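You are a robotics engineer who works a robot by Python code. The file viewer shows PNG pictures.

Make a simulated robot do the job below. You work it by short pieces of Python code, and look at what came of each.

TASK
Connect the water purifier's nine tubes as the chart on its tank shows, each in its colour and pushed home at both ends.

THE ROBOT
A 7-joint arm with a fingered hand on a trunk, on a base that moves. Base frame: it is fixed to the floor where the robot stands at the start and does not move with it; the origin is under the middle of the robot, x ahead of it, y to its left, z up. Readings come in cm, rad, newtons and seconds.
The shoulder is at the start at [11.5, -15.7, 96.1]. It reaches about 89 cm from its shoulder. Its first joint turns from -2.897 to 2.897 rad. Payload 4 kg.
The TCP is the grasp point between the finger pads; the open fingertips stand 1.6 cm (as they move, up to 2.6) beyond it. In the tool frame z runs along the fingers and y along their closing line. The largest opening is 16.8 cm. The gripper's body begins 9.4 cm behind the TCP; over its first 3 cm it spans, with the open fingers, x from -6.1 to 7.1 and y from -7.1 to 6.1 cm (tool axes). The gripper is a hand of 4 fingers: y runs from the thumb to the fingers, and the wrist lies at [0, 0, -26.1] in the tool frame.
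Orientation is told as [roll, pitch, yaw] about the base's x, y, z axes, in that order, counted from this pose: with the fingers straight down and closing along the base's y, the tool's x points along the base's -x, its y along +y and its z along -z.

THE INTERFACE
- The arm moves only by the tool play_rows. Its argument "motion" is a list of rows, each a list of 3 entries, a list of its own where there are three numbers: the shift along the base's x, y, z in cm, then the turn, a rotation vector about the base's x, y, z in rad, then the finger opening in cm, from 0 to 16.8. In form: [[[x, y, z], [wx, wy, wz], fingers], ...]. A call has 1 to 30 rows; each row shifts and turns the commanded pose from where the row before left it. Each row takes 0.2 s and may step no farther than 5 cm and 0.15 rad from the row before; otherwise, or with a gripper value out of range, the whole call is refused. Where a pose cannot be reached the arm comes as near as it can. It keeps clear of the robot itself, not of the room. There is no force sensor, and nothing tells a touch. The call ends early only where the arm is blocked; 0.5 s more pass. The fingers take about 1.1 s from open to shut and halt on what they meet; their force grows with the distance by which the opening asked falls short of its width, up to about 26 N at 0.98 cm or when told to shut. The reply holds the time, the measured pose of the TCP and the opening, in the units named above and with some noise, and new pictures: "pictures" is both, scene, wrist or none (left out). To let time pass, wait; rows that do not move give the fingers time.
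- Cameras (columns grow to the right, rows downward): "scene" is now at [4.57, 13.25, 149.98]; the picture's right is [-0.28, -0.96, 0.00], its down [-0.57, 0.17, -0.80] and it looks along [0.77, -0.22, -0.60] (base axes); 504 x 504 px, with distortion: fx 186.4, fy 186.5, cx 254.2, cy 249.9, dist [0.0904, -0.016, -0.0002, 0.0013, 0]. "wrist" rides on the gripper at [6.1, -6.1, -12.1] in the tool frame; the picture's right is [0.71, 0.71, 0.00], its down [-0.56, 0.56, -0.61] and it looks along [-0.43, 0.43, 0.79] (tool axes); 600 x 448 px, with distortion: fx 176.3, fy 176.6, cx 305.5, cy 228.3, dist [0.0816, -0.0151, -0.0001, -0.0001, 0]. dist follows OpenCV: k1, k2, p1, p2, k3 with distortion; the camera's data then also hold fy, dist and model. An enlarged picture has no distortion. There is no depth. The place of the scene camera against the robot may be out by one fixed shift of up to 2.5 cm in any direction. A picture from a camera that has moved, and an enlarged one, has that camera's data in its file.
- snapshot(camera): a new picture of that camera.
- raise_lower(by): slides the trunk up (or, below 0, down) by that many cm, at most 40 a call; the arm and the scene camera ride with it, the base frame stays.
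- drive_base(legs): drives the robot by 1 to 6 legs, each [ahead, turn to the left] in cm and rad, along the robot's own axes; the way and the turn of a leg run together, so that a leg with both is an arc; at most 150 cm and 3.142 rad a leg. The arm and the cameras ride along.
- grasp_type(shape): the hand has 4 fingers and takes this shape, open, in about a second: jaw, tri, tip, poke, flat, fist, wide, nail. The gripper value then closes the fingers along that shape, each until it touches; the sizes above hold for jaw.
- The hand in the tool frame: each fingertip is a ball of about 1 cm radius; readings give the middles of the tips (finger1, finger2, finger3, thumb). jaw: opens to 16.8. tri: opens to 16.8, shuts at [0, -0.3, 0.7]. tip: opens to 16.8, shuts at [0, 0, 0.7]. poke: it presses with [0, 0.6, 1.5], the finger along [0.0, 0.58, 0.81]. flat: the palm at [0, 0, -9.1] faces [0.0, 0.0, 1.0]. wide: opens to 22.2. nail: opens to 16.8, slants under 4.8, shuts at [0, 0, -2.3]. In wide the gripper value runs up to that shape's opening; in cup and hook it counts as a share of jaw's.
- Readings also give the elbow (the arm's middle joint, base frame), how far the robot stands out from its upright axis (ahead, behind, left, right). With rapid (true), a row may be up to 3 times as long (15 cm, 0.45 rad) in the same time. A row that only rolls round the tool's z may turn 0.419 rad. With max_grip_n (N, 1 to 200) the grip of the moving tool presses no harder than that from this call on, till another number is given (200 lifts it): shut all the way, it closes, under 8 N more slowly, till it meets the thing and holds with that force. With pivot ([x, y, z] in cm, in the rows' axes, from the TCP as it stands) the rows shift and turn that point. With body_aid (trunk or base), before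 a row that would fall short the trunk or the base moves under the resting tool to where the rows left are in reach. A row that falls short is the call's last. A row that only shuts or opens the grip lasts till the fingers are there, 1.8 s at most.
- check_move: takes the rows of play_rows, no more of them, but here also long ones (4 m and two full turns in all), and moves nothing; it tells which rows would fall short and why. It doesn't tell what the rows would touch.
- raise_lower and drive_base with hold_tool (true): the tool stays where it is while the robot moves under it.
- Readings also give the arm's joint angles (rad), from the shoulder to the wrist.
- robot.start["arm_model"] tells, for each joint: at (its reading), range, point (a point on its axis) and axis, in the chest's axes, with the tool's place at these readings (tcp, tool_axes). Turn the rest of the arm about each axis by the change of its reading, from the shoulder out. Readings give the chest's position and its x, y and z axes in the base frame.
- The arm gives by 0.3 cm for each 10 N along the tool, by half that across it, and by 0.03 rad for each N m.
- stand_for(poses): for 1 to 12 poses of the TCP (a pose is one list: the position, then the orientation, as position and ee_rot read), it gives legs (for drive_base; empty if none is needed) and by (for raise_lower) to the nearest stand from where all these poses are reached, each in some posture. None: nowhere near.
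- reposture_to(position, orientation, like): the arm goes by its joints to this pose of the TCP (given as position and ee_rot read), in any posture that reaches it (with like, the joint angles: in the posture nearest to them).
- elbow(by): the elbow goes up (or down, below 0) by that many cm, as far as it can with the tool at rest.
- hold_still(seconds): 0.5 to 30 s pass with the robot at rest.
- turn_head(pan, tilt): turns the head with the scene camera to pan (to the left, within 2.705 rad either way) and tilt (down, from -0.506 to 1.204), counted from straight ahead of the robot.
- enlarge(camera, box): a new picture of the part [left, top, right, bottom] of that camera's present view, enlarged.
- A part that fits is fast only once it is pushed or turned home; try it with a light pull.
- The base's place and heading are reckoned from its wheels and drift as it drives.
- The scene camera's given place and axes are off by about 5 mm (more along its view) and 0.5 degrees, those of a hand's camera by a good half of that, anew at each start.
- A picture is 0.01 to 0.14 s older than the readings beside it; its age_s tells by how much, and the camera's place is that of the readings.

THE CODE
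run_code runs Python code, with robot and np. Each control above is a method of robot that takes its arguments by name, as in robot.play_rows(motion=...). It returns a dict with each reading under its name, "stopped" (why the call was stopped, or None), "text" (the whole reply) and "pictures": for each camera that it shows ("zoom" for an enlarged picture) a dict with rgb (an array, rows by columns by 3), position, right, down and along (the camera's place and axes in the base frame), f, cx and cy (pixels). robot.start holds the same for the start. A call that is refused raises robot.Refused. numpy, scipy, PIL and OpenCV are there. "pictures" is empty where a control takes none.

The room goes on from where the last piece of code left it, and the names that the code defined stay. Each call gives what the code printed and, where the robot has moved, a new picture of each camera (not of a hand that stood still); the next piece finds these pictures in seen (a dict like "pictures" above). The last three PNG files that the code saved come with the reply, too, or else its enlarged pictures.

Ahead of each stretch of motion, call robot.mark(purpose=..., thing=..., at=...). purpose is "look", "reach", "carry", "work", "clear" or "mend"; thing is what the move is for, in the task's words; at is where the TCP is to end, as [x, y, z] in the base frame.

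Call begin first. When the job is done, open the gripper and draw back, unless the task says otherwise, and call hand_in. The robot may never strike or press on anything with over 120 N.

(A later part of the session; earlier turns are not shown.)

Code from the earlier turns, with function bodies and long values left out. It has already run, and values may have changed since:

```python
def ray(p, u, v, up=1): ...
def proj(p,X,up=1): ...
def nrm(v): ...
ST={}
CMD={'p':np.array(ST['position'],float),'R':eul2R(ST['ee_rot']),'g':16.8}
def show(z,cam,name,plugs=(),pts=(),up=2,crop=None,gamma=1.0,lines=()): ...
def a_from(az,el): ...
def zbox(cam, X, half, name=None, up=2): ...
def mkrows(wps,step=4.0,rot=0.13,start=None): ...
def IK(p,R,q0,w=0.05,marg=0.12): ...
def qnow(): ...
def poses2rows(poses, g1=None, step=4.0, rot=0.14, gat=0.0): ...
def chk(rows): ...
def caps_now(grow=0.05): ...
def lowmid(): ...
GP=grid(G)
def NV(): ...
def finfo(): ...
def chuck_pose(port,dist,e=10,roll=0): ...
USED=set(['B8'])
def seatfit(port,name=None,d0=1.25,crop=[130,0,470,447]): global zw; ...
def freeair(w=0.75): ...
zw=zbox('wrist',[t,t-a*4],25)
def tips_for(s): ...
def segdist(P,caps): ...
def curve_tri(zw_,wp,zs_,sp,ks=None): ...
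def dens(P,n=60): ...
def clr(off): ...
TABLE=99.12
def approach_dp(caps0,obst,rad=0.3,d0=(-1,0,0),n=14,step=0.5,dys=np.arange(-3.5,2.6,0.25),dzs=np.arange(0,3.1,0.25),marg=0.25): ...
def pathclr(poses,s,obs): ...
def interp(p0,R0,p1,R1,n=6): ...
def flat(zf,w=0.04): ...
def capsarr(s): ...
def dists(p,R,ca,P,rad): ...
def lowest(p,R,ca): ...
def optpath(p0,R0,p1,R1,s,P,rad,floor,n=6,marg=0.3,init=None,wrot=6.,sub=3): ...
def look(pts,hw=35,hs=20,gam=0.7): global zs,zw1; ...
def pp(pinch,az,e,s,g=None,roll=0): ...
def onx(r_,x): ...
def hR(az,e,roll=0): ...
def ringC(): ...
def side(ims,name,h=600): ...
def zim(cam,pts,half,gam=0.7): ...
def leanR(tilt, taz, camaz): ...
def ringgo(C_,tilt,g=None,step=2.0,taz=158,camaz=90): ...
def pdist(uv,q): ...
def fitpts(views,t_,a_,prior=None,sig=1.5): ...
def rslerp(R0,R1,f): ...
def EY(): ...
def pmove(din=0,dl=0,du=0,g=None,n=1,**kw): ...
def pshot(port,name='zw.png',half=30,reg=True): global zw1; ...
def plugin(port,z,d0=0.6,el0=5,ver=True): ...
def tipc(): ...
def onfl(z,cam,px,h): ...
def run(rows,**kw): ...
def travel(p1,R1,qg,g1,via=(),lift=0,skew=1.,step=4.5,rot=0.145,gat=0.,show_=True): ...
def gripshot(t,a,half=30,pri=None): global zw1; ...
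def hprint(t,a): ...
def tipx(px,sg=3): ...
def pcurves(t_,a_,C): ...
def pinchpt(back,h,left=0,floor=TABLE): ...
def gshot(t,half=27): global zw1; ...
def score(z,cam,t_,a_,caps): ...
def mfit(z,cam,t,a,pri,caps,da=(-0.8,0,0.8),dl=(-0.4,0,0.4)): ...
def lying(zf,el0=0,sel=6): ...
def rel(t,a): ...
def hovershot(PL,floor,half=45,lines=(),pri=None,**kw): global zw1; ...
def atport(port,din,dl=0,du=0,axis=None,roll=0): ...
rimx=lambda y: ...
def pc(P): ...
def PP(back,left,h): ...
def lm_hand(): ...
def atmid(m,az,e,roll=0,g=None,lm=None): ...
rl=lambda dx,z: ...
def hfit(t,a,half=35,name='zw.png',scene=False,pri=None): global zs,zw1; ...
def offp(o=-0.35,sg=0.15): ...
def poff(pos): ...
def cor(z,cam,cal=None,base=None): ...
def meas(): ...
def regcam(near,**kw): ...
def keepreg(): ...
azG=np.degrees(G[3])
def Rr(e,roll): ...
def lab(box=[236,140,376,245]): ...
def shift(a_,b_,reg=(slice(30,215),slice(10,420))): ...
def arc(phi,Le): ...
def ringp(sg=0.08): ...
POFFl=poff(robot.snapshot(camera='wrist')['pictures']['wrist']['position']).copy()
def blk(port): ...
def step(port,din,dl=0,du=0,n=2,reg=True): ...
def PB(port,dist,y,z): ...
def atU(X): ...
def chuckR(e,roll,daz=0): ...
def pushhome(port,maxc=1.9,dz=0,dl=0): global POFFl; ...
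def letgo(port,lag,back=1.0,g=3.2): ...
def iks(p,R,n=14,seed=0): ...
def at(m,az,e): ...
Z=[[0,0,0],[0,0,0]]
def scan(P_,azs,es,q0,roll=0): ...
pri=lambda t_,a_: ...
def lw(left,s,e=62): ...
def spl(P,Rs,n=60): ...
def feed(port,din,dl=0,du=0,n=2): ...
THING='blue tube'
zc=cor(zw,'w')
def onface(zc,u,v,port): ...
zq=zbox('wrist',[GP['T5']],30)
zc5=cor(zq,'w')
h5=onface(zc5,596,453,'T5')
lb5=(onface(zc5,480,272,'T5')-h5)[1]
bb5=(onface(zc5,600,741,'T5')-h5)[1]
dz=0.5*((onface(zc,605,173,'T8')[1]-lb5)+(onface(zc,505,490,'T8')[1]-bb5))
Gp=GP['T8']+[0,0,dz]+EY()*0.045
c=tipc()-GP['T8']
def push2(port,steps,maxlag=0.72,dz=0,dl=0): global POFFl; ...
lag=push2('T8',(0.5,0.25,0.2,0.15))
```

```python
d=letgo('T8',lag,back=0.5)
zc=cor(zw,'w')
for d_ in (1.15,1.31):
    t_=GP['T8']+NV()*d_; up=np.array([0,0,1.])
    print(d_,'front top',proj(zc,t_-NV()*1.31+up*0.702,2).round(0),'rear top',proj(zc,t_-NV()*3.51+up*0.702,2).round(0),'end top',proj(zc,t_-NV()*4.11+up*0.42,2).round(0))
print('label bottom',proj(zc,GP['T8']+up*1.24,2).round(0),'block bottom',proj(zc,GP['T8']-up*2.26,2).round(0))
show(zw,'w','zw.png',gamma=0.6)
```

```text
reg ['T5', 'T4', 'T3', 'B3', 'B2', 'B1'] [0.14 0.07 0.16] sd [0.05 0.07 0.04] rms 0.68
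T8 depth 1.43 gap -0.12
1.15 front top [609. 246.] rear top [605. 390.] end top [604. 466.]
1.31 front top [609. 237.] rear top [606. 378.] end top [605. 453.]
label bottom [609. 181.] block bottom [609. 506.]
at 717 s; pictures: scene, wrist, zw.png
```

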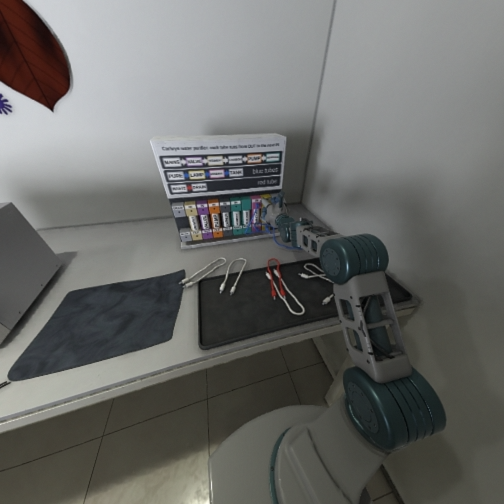

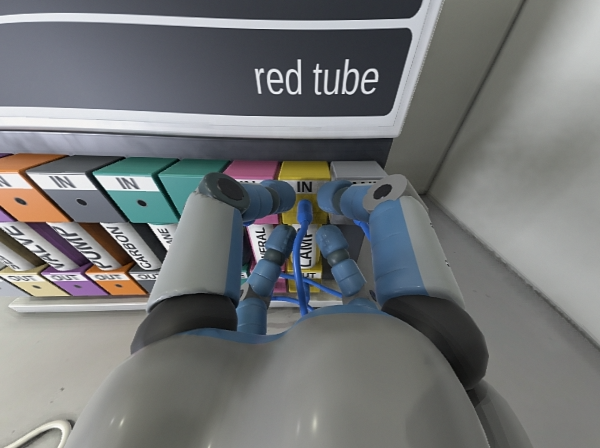

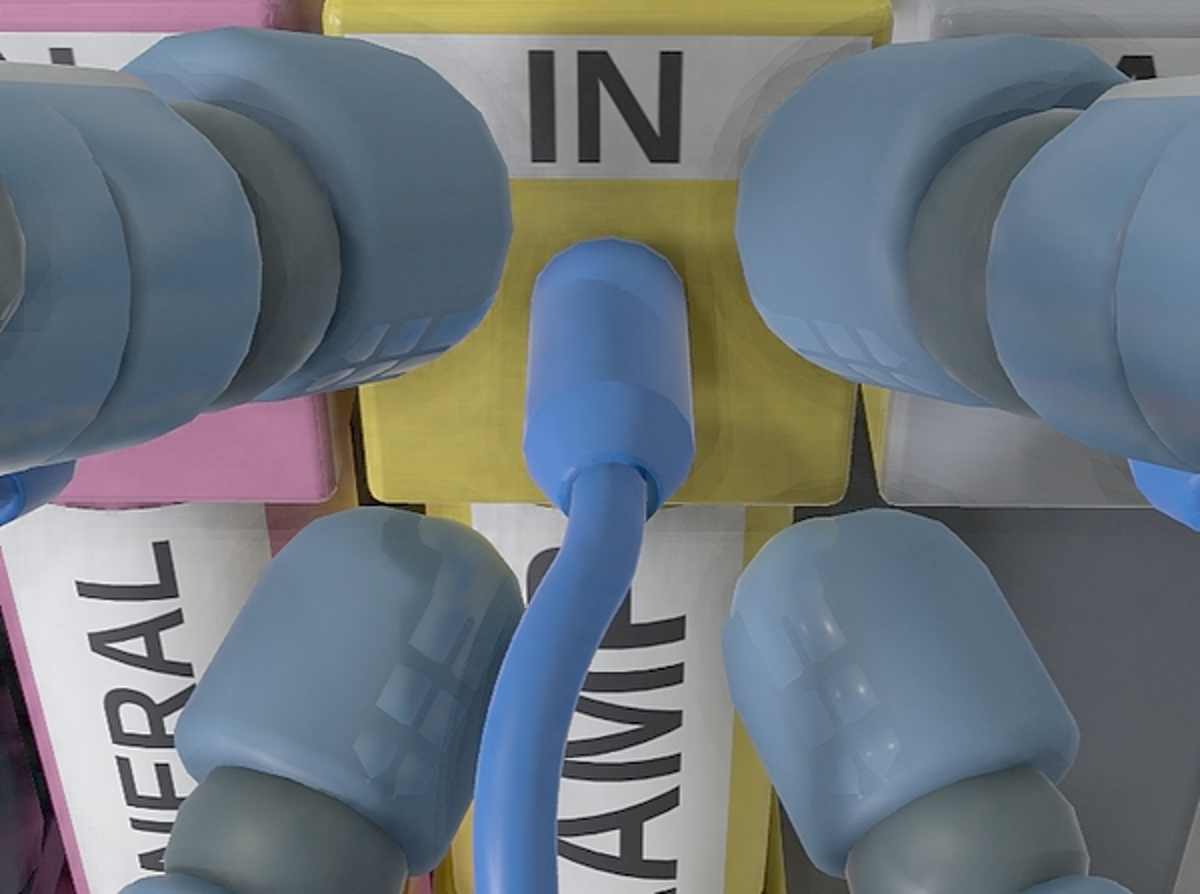

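```python
USED.add('T8')
robot.mark(purpose='clear',thing='blue tube',at=(CMD['p']-NV()*8+[0,0,0.8]).tolist())
r=run(mkrows([(CMD['p']-NV()*3+[0,0,0.2],None,4.0,1.5),(CMD['p']-NV()*8+[0,0,0.8],hR(azG,12),None)],step=2.5)+[Z+[4.0]])
regcam('T8')
def seatview(port,half=13,d=1.31,up=2):
    z=zbox('wrist',[GP[port]-NV()*1.4],half); X=GP[port]
    ln=[[X+EY()*s_+[0,0,h_] for s_ in (-2,-1)] for h_ in (1.24,-2.26)]+[[X+EY()*s_+[0,0,h_] for s_ in (1,2)] for h_ in (1.24,-2.26)]
    return show(z,'w','tmp.png',[(X+NV()*d,NV())],gamma=0.6,lines=ln,up=up)
import os
ims=[seatview(p_) for p_ in ('T7','T8','T9')]
side([im.crop((250,0,950,894)) for im in ims],'a.png',h=700); os.remove('tmp.png')
```

```text
t 719.1 stop None cmd [ 87.79 -18.18 119.56] read-cmd [-0.16  0.11  0.56] g 3.96 q [ 1.43 -1.42  0.34  1.64  0.02 -0.21  2.36]
   err [-0.21  0.11  0.58] [ 0.   -0.01  0.  ]
reg ['T5', 'T4', 'T3', 'T2', 'B2', 'B1', 'B0'] [ 0.12  0.   -0.01] sd [0.05 0.05 0.03] rms 0.44
at 719 s; pictures: scene, wrist, a.png
```

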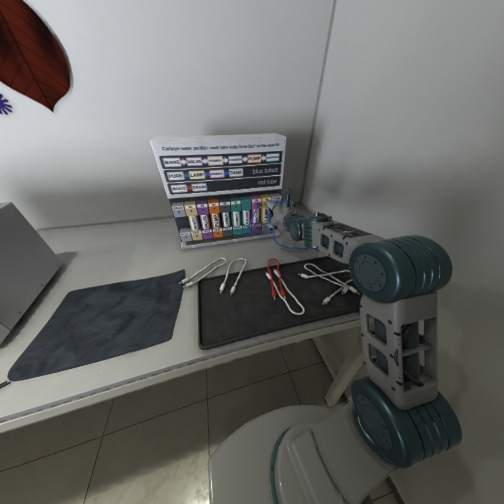

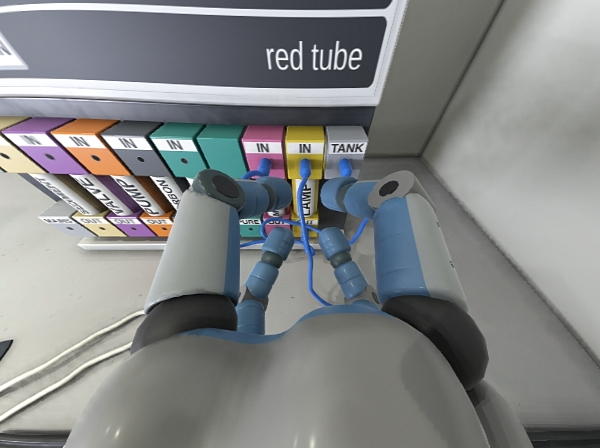

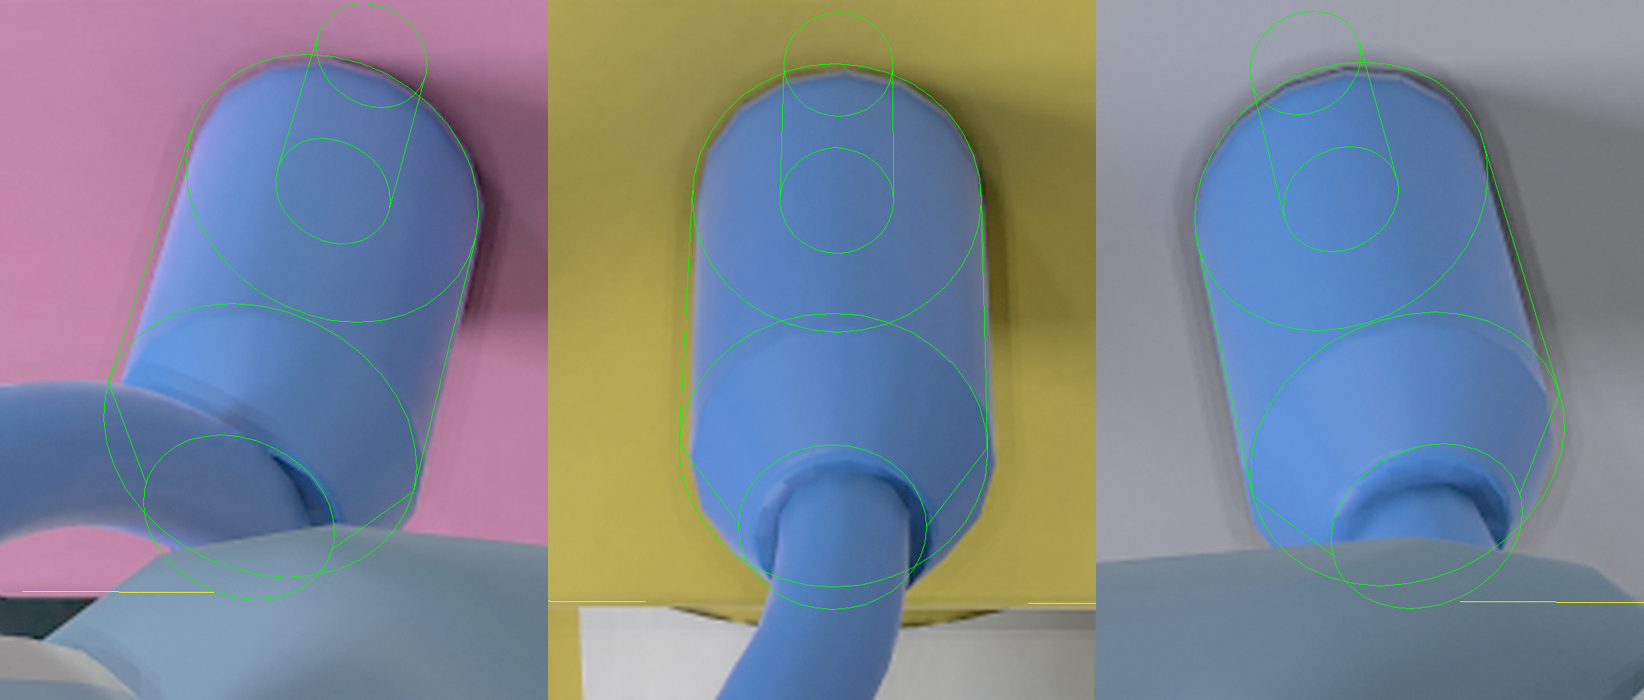

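```python
OFFS=np.array([0,0.1,0.42])
pH,RH,_=pp([79.5,-33,108],-75,52,1.9)
poses=spl([CMD['p'],[83,-21,119],[80,-28,114],pH],[CMD['R'],hR(-18,22),hR(-50,42),RH])
rows=poses2rows(poses,3.5,step=3.5); r=chk(rows)
if 'every row' in r['text']:
    robot.mark(purpose='reach',thing='blue tube',at=pH.tolist())
    r=run(rows); finfo()
    zw1=zbox('wrist',[[80,-38,100]],80); show(zw1,'w','zw.png',gamma=0.6)
```

```text
11 rows: every row is in reach
t 721.7 stop None cmd [ 79.78 -34.16 109.26] read-cmd [-0.05  0.01  0.56] g 3.43 q [ 0.7  -0.68  0.65  0.98  1.19  0.89  2.47]
   err [-0.08 -0.02  0.48] [ 0.01 -0.01  0.  ]
g 3.43 tips(u,w,z): cam side [ 1.93 -1.89  0.68] [1.93 1.92 0.72] far side [-1.87 -1.92  0.71] [-1.93  1.8   0.77] z world [110.36 108.02 107.97 110.37]
at 722 s; pictures: scene, wrist, zw.png
```

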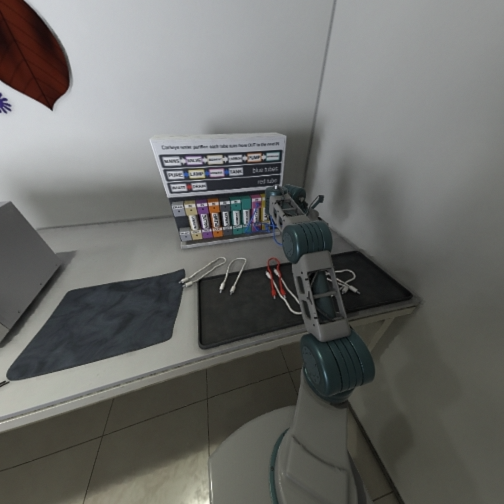

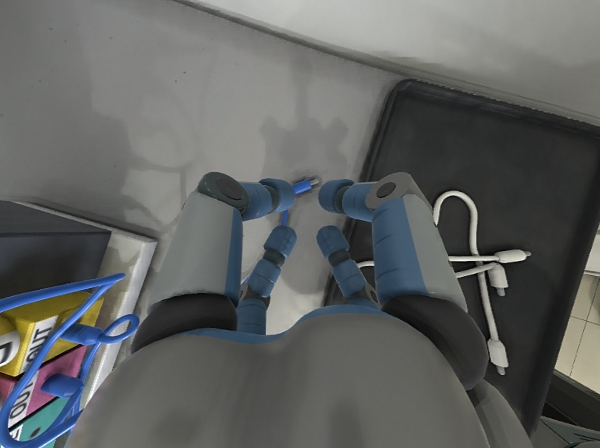

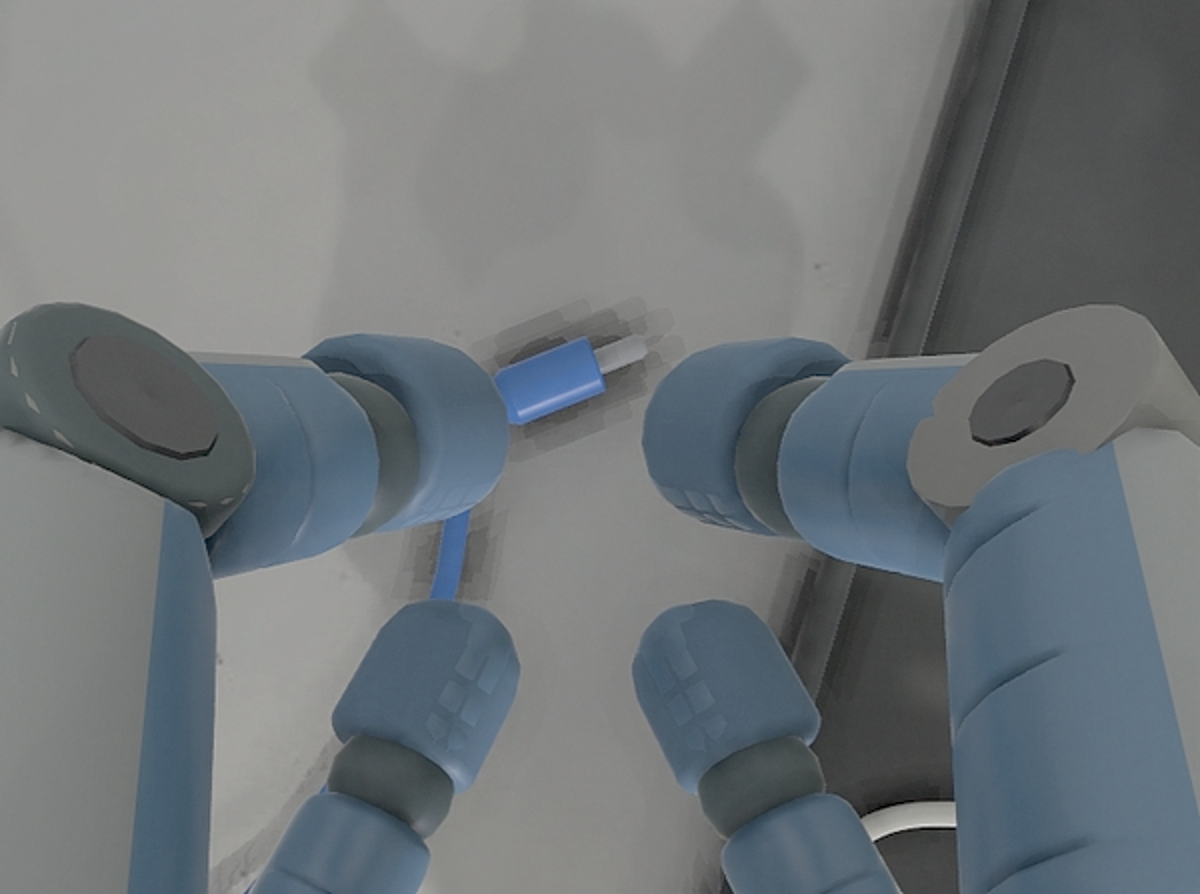

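```python
P=onfl(zw1,'w',[(645,345),(505,398),(455,520),(445,595)],TABLE+0.7); print(P)
a=nrm(P[0]-P[1]); t,a=mfit(zw1,'w',P[0],a,lying(TABLE),caps_now(0.05)); PL=(t,a); print('tail',t-a*4.11)
for az in (-100,-115,-130,-142):
    o=[]
    for e in (45,60,75):
        p_,R_,_=pp(t-a*2.85+[0,0,0.2],az,e,1.8); q,er=IK(p_+OFFS,R_,qnow()); o.append(q.round(2).tolist() if er<0.1 else 'x%.1f'%er)
    print(az,o)
z8=zbox('wrist',[GP['B8']-NV()*1.4,GP['B7']-NV()*1.4],24); show(z8,'w','a.png',gamma=0.55)
```

```text
[[ 79.71 -40.58  99.82]
 [ 82.68 -38.43  99.82]
 [ 83.07 -35.22  99.82]
 [ 82.83 -33.38  99.82]]
fit tip [ 79.74 -40.6   99.86] az,el [-143.3    0.4] n [72] med 0.29 sd [0.02 0.02 0.1 ] [0.45 1.4 ] {}
score 60.0
tail [ 83.04 -38.14  99.83]
-100 ['x2.1', 'x2.7', 'x3.2']
-115 ['x5.1', 'x4.8', 'x4.2']
-130 ['x8.2', 'x7.0', 'x5.7']
-142 ['x10.6', 'x8.8', 'x7.0']
at 722 s; pictures: a.png
```

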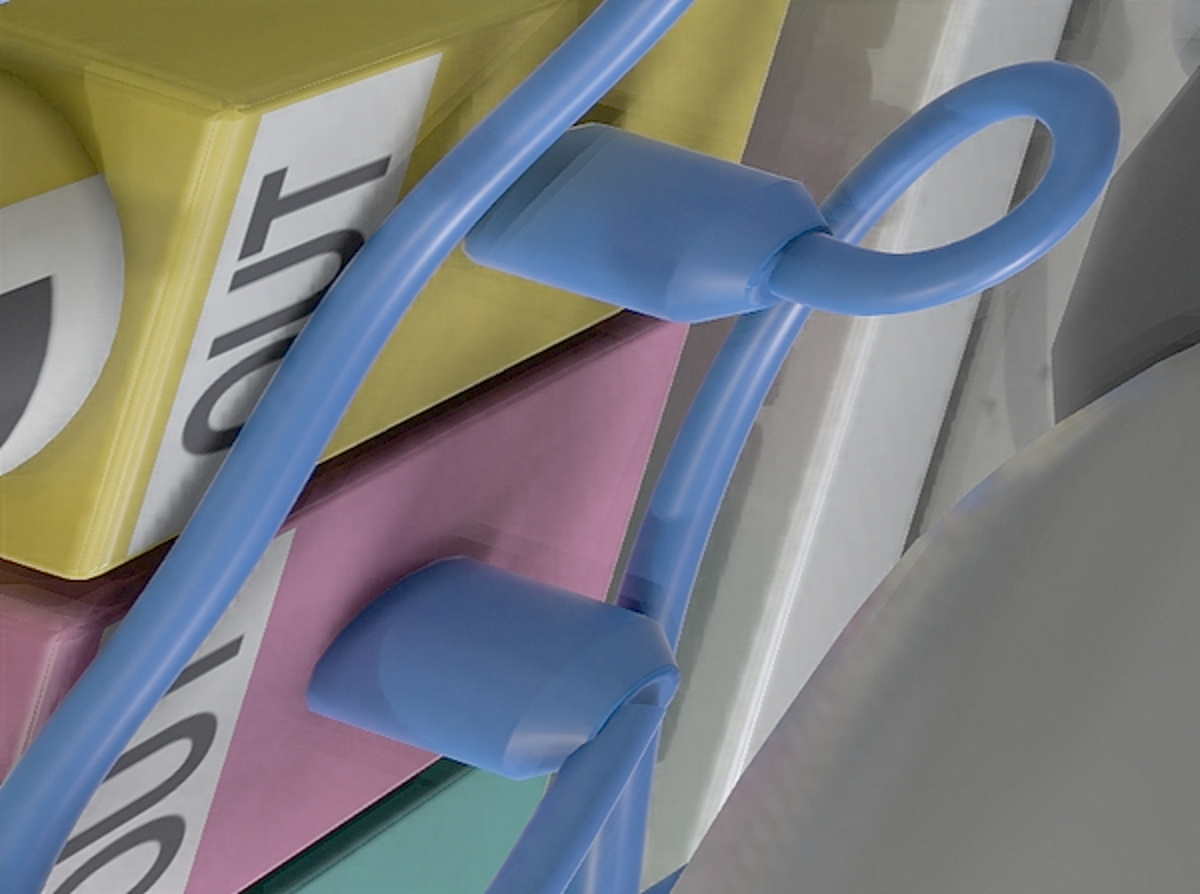

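```python
OFFS=meas()[0]-CMD['p']
def swing_wps(tail,az0,az1,haz,floor,e=52,r0=2.3,s0=2.4,s1=1.85,n=4,hover=2.0):
    # one lower tip pushes the plug round its tail from heading az0 to az1; hand heading haz
    sg=1 if az1>az0 else -1   # +: right tip pushes to the left
    Lh=a_from(np.radians(haz+90),0); out=[]
    for k in range(n+1):
        f=k/n; azp=az0+(az1-az0)*f; A=a_from(np.radians(azp),0); Lp=a_from(np.radians(azp+90),0); s=s0+(s1-s0)*f
        tip=np.r_[tail[:2],floor+0.97]+A*r0-sg*Lp*(1.95 if k==0 else 1.6); mid=tip+sg*Lh*s
        if k==0: out.append(pp(mid+[0,0,hover],haz,e,s)+(2.5,))
        out.append(pp(mid,haz,e,s)+(0.8,))
    return out
tail=t-a*4.11
w=swing_wps(tail,-143,-74,-74,TABLE)
w.append(pp(np.r_[tail[:2],TABLE+0.97]+a_from(np.radians(-74),0)*1.4,-74,52,1.85)+(0.6,))
rows=mkrows(w); r=chk(rows)
if 'every row' in r['text']:
    robot.mark(purpose='reach',thing='blue tube',at=w[-1][0].tolist())
    r=run(rows+[Z+[rows[-1][2]]]); finfo(); print(lowmid())
    zw1=zbox('wrist',[lowmid()],42); show(zw1,'w','zw.png',gamma=0.6)
```

```text
14 rows: every row is in reach
t 725.2 stop None cmd [ 83.79 -40.49 101.26] read-cmd [-0.08  0.02  1.37] g 3.33 q [ 0.75 -0.6   0.9   0.86  0.94  0.81  2.61]
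   err [-0.16  0.09  1.25] [-0.   -0.01  0.01]
g 3.33 tips(u,w,z): cam side [ 1.82 -1.77  0.8 ] [1.85 1.79 0.71] far side [-1.36 -1.34  0.35] [-1.81  1.81  0.62] z world [102.99 101.38 100.92 103.11]
[ 83.6  -39.42 101.15]
at 725 s; pictures: scene, wrist, zw.png
```

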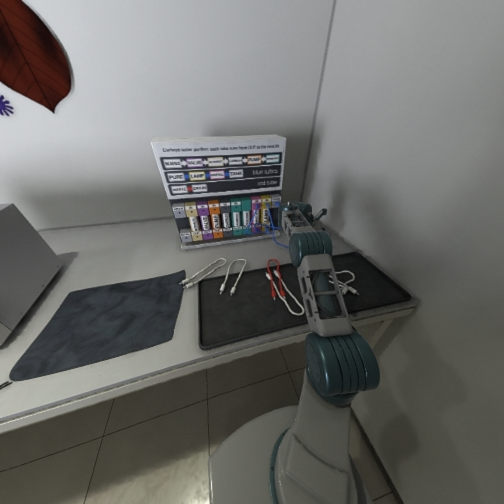

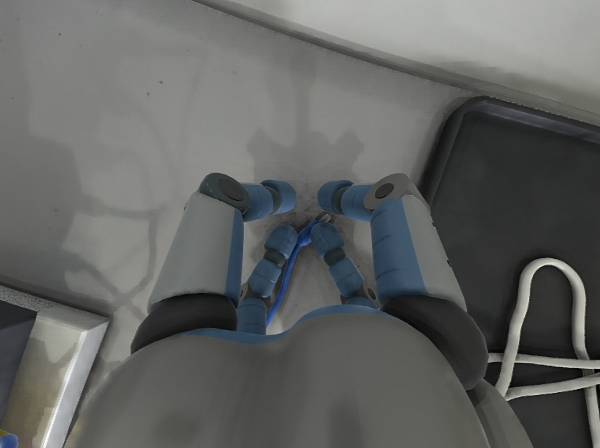

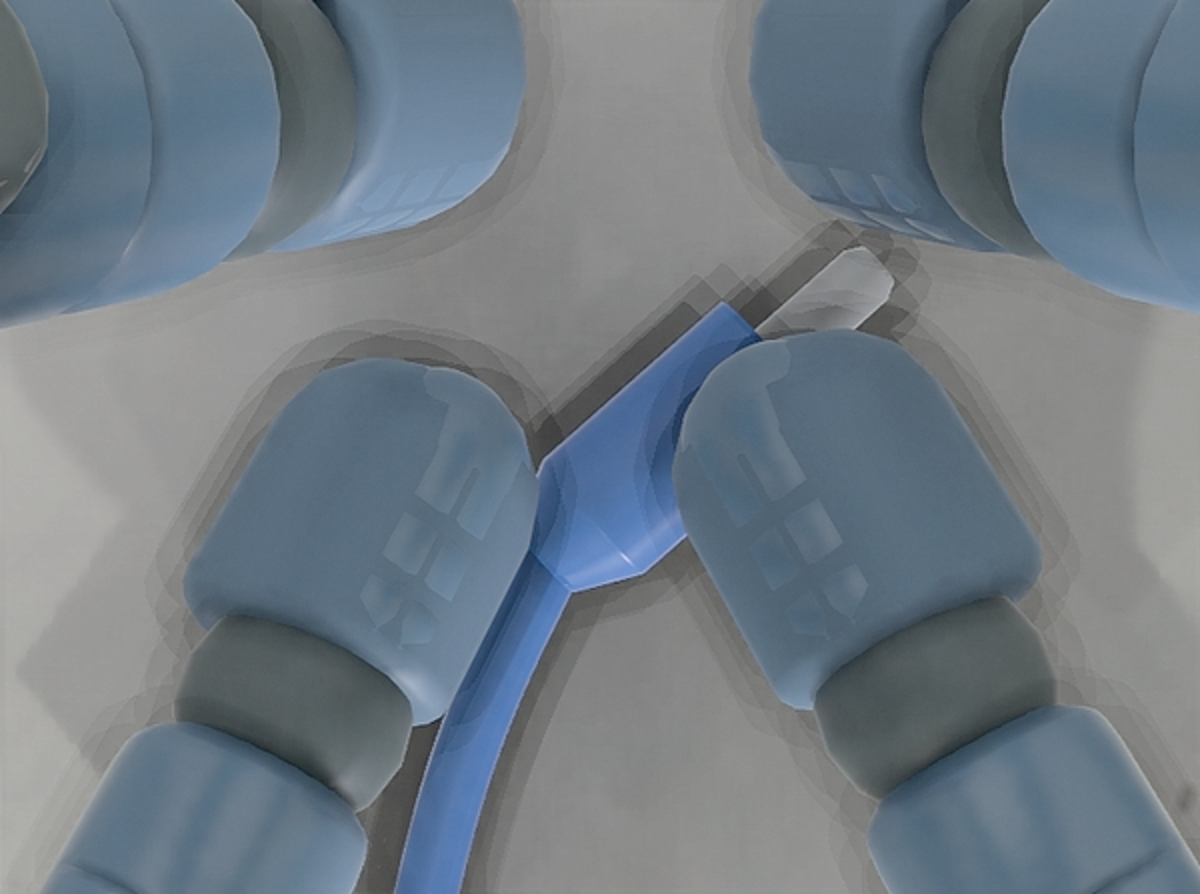

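```python
robot.mark(purpose='mend',thing='blue tube',at=(CMD['p']+[0,0,2.2]).tolist())
r=run([[[0,0,1.1],[0,0,0],CMD['g']]]*2+[Z+[CMD['g']]]); finfo(); print(lowmid())
a0=a_from(np.radians(-122),0); t0=onfl(zw1,'w',[(875,262)],TABLE+0.7)[0]
PL=hovershot((t0,a0),TABLE,34); print('tail',PL[0]-PL[1]*4.11)
```

```text
t 726.2 stop None cmd [ 83.79 -40.49 103.46] read-cmd [0.01 0.05 0.56] g 3.34 q [ 0.69 -0.52  0.88  0.82  0.97  0.84  2.54]
   err [-0.05  0.04  0.48] [ 0.   -0.    0.01]
g 3.34 tips(u,w,z): cam side [ 1.82 -1.77  0.8 ] [1.85 1.79 0.71] far side [-1.95 -1.97  0.81] [-1.81  1.81  0.62] z world [104.42 102.09 102.34 104.52]
[ 83.39 -39.46 102.21]
fit tip [ 81.87 -41.86  99.83] az,el [-107.2   -0.1] n [17] med 0.4 sd [0.03 0.02 0.08] [0.55 1.94] {}
score 7.8
back,left,up [2.76 0.75 2.38]
tail [ 83.08 -37.94  99.84]
at 726 s; pictures: scene, wrist, zw.png
```

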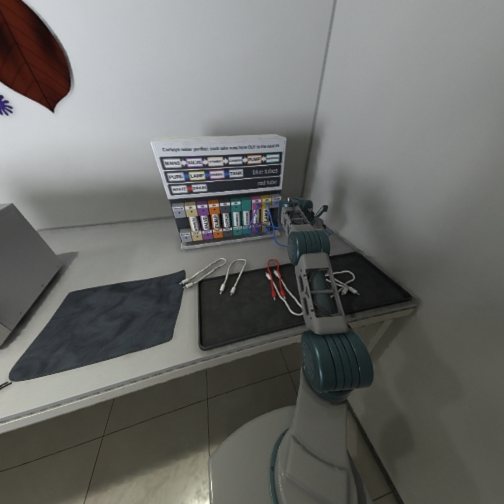

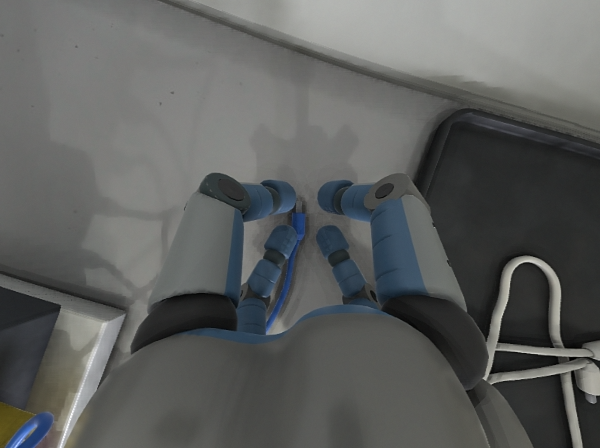

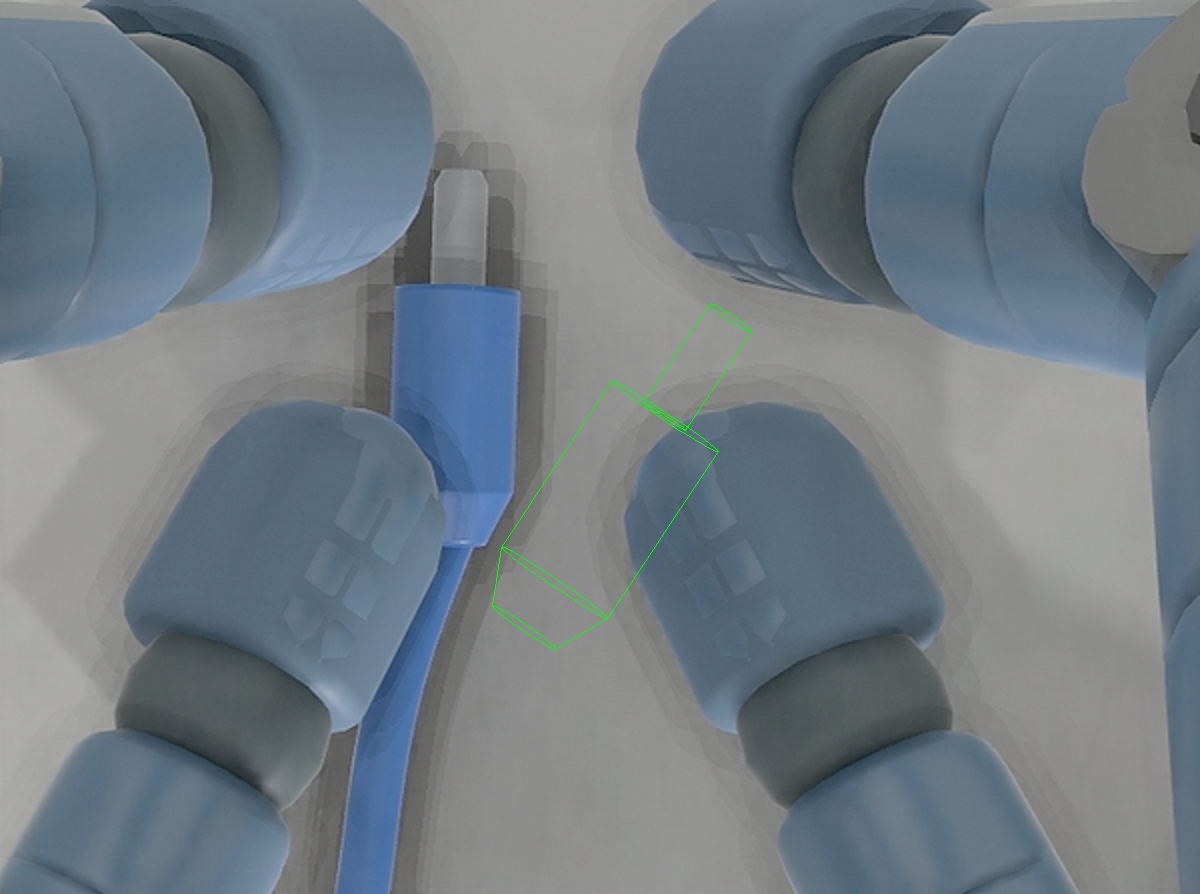

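```python
P=onfl(zw1,'w',[(461,169),(453,547)],TABLE+0.7); a=nrm(P[0]-P[1])
t,a=mfit(zw1,'w',P[0],a,lying(TABLE),caps_now(0.05),da=(-0.2,0,0.2),dl=(0,)); PL=(t,a); print(rel(t,a))
def down_to(PL,floor,back=2.85,h=0.9,e=55,s=1.8,daz=0):
    global OFFS
    t,a=PL; ah=nrm(a*[1,1,0]); az=np.degrees(np.arctan2(a[1],a[0]))+daz; OFFS=meas()[0]-CMD['p']
    m=t-ah*back; m[2]=floor+h; return pp(m,az,e,s,3.15)
p1,R1,g1=down_to(PL,TABLE,h=2.0); OFFS[2]=0.48
robot.mark(purpose='reach',thing='blue tube',at=(p1-[0,0,1.1]).tolist())
r=run(mkrows([(p1,R1,g1)],step=0.7,rot=0.05)+[Z+[3.15]]); finfo()
PL=hovershot(PL,TABLE,34,da=(-0.2,0,0.2),dl=(-0.2,0,0.2))
```

```text
fit tip [ 85.17 -42.59  99.85] az,el [-75.8   0.5] n [63] med 0.36 sd [0.01 0.01 0.06] [0.21 0.76] {}
score 52.6
[ 3.46 -0.95  2.39]
t 727.8 stop None cmd [ 84.78 -40.95 102.21] read-cmd [0.02 0.22 0.56] g 3.27 q [ 0.47 -0.22  0.99  0.63  0.99  0.93  2.44]
   err [-0.02  0.02  0.34] [-0.   -0.    0.01]
g 3.27 tips(u,w,z): cam side [ 1.73 -1.8   0.67] [1.85 1.79 0.71] far side [-1.8  -1.79  0.68] [-1.73  1.73  0.61] z world [102.99 100.95 101.06 103.04]
fit tip [ 85.19 -42.67  99.81] az,el [-75.6   0.8] n [81] med 0.29 sd [0.01 0.   0.06] [0.19 0.49] {}
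score 68.6
back,left,up [ 2.85 -0.02  1.24]
at 728 s; pictures: scene, wrist, zw.png
```

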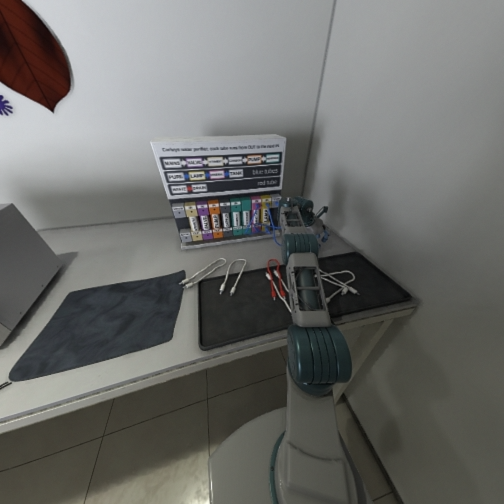

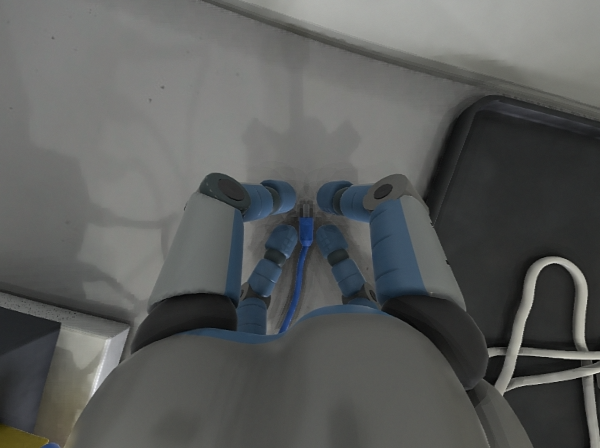

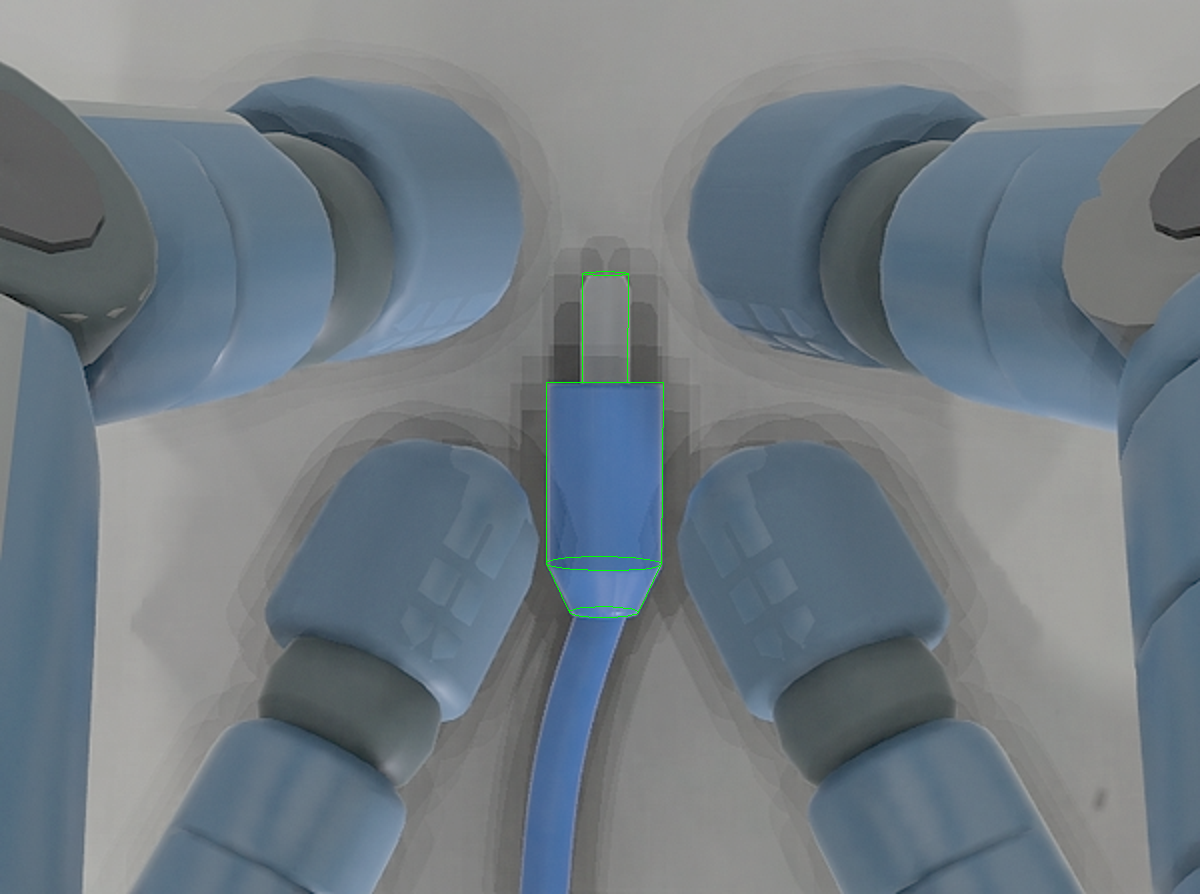

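```python
def flatpinch(PL,floor,back=3.05,h=0.9,ask=1.1):
    t,a=PL; ah=nrm(a*[1,1,0]); m=t-ah*back; m[2]=floor+h; d=m-lowmid(); g=CMD['g']
    run([[(d*[1,1,0.4]).tolist(),[0,0,0],g],[[0,0,d[2]*0.4],[0,0,0],g],[[0,0,d[2]*0.2],[0,0,0],g],Z+[g]],max_grip_n=8,quiet=True); print('down',lowmid(),rel(t,a),(meas()[0]-CMD['p']).round(2))
    run([Z+[2.6],[[0,0,-0.14],[0,0,0],2.6]],max_grip_n=8,quiet=True); print('touch',lowmid(),rel(t,a),(meas()[0]-CMD['p']).round(2))
    run([Z+[ask],Z+[ask]],max_grip_n=8); finfo(); print('pinch',lowmid(),rel(t,a))
    return gshot(lowmid(),35)
im=flatpinch(PL,TABLE)
```

```text
down [ 84.47 -39.61 100.18] [3.14 0.06 0.42] [0.01 0.13 0.5 ]
touch [ 84.41 -39.66 100.22] [ 3.11 -0.01  0.46] [-0.11  0.27  0.63]
t 735.4 stop None cmd [ 84.75 -40.77 101.09] read-cmd [0.03 0.08 0.64] g 1.6 q [ 0.55 -0.33  0.98  0.68  0.97  0.91  2.5 ]
   err [-0.11  0.2   0.54] [ 0.   -0.01  0.01]
g 1.6 tips(u,w,z): cam side [ 0.67 -0.62  0.29] [0.8  0.84 0.42] far side [-1.1  -0.99  0.46] [-1.05  1.04  0.43] z world [101.77 100.61 100.68 101.75]
pinch [ 84.51 -39.95 100.65] [2.8  0.02 0.88]
at 735 s; pictures: scene, wrist, zw.png
```

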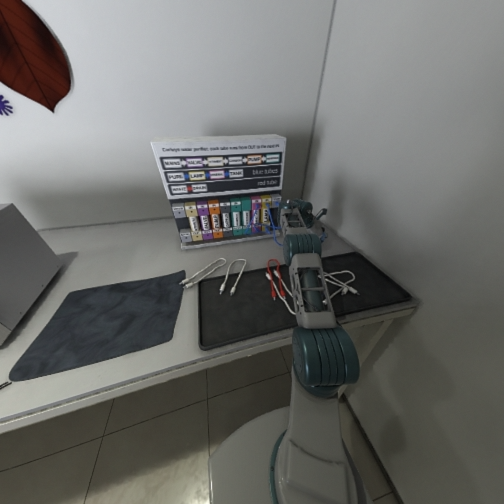

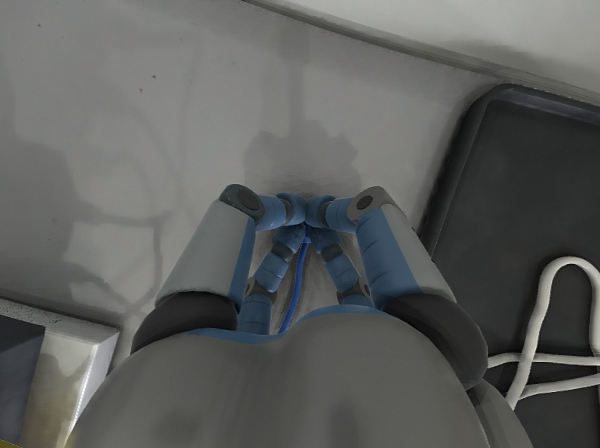

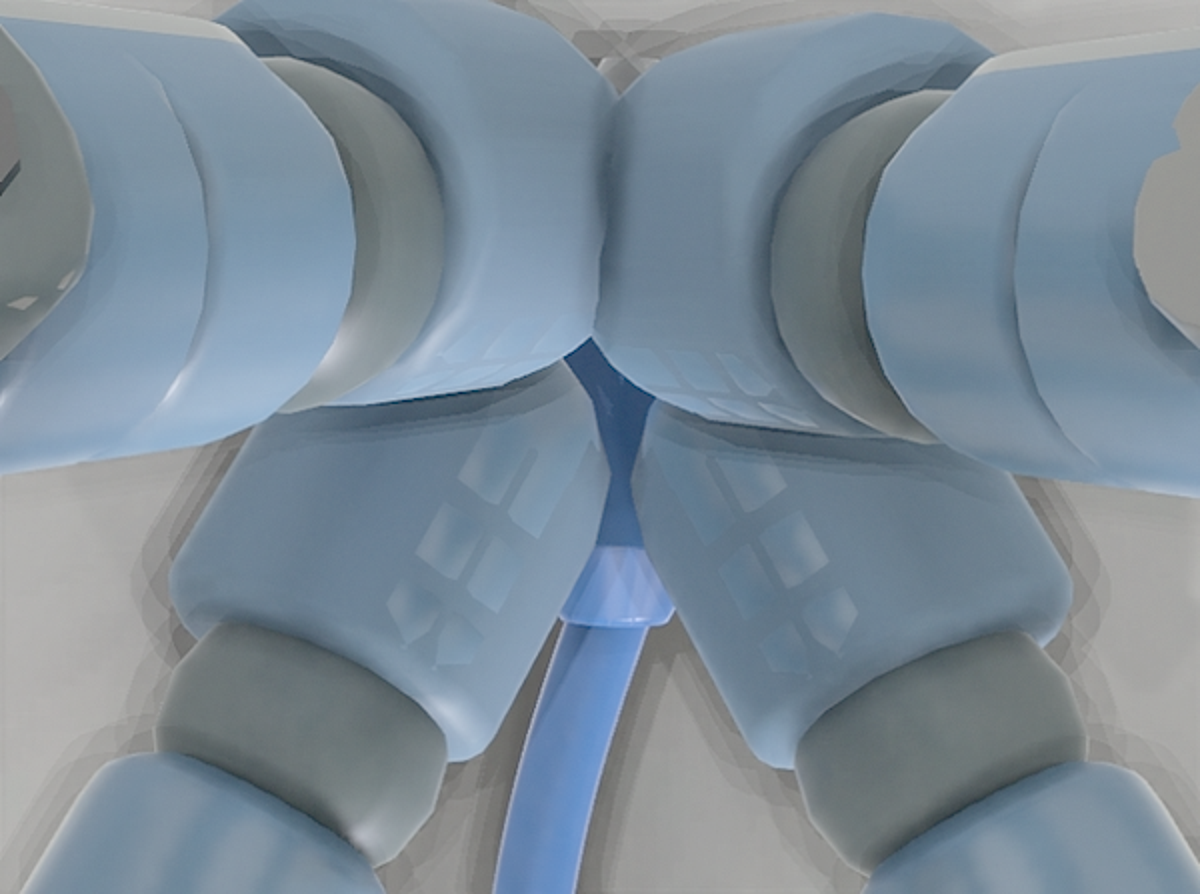

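```python
robot.mark(purpose='mend',thing='blue tube',at=(CMD['p']-[0,0,0.4]).tolist())
r=run([Z+[3.15],Z+[3.15]],max_grip_n=8,quiet=True); print(lowmid(),(meas()[0]-CMD['p']).round(2))
r=run([[[0,0,-0.2],[0,0,0],3.15]]*2+[Z+[3.15]],max_grip_n=8,quiet=True); print(lowmid(),(meas()[0]-CMD['p']).round(2)); finfo()
PL=hovershot(PL,TABLE,34,da=(-0.2,0,0.2),dl=(-0.2,0,0.2))
```

```text
[ 84.44 -39.51 100.03] [-0.12  0.2   0.51]
[ 84.53 -39.52 100.16] [-0.01  0.23  0.94]
g 3.12 tips(u,w,z): cam side [ 1.84 -1.74  0.59] [1.77 1.75 0.67] far side [-1.69 -1.65  0.62] [-1.7   1.73  0.58] z world [102.2  100.14 100.19 102.12]
fit tip [ 85.21 -42.72 100.  ] az,el [-76.8   2.2] n [78] med 0.5 sd [0.01 0.   0.06] [0.21 0.54] {}
score 65.1
back,left,up [3.26 0.07 0.29]
at 738 s; pictures: scene, wrist, zw.png
```

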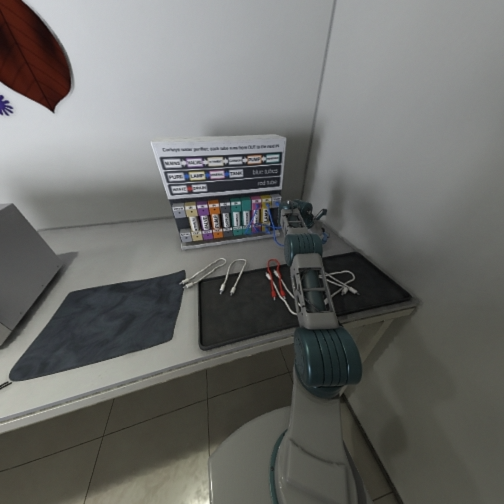

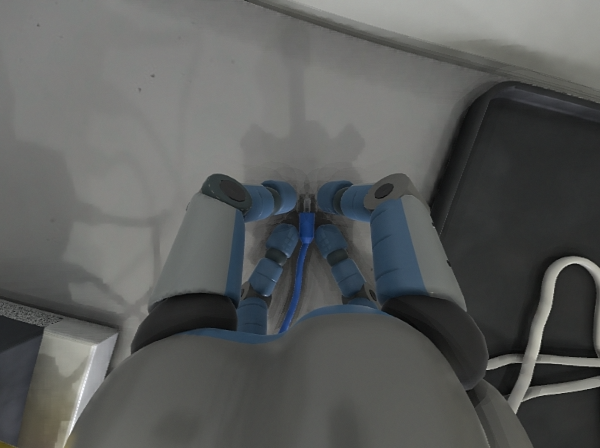

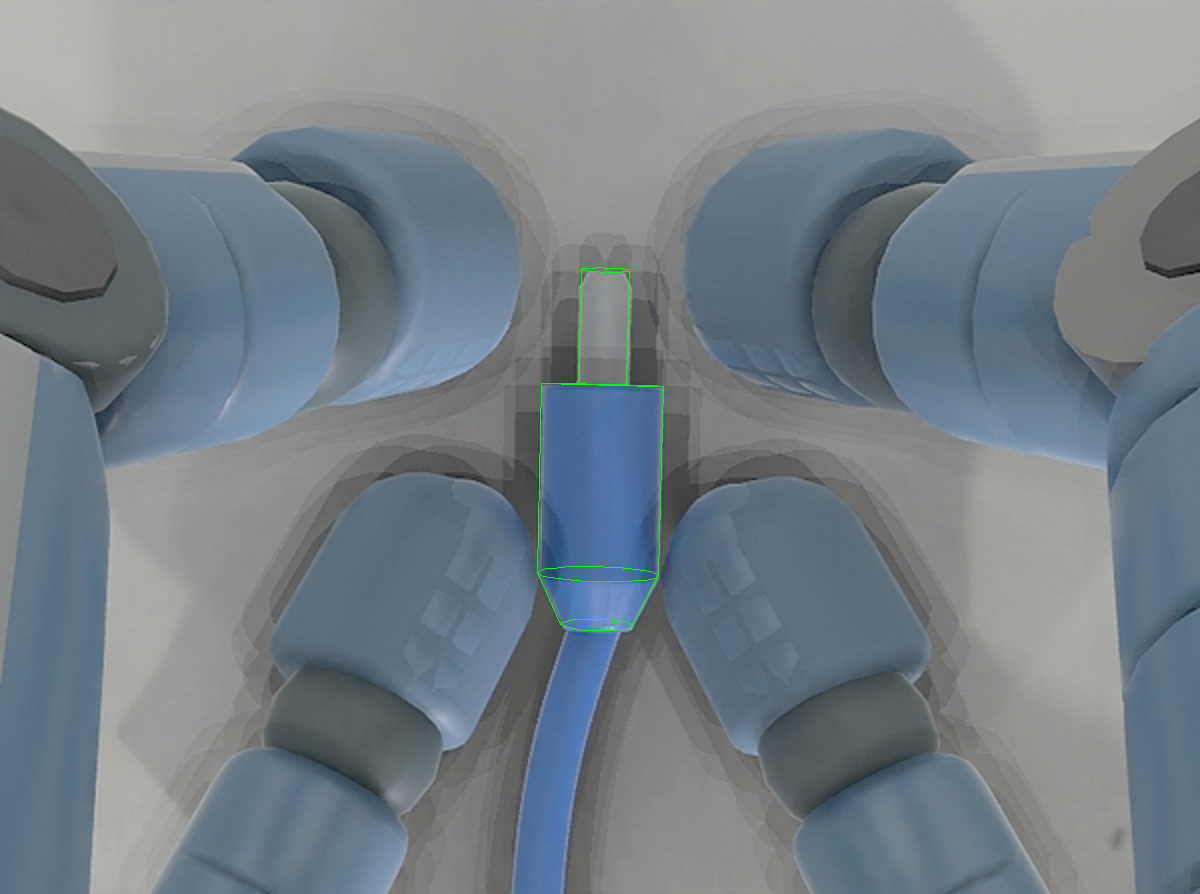

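```python
t,a=PL; ah=nrm(a*[1,1,0]); az=np.degrees(np.arctan2(a[1],a[0]))
OFFS=np.array([-0.05,0.2,0.48])
m=t-ah*2.95; m[2]=100.1
w=[pp(m+[0,0,0.45],az,52,1.78,3.15),pp(m+[0,0,0.45],az,42,1.78,3.15),pp(m+[0,0,0.1],az,42,1.78,3.15)]
rows=mkrows(w,step=0.5,rot=0.07)
r=run(rows+[Z+[3.15]],max_grip_n=8); finfo(); print(lowmid())
PL=hovershot(PL,TABLE,34,da=(-0.2,0,0.2),dl=(-0.2,0,0.2))
```

```text
t 739.6 stop None cmd [ 84.75 -40.73 101.48] read-cmd [0.08 0.13 0.65] g 3.11 q [ 0.74 -0.66  0.98  0.84  1.06  0.63  2.65]
   err [-0.1   0.08  0.56] [ 0.   -0.    0.01]
g 3.11 tips(u,w,z): cam side [ 1.84 -1.74  0.59] [1.77 1.75 0.67] far side [-1.82 -1.81  0.73] [-1.82  1.84  0.64] z world [103.   100.19 100.26 102.9 ]
[ 84.5  -39.95 100.23]
fit tip [ 85.04 -42.7   99.82] az,el [-76.7  -0.7] n [72] med 0.3 sd [0.01 0.01 0.04] [0.17 0.69] {}
score 61.5
back,left,up [2.8  0.1  0.37]
at 740 s; pictures: scene, wrist, zw.png
```

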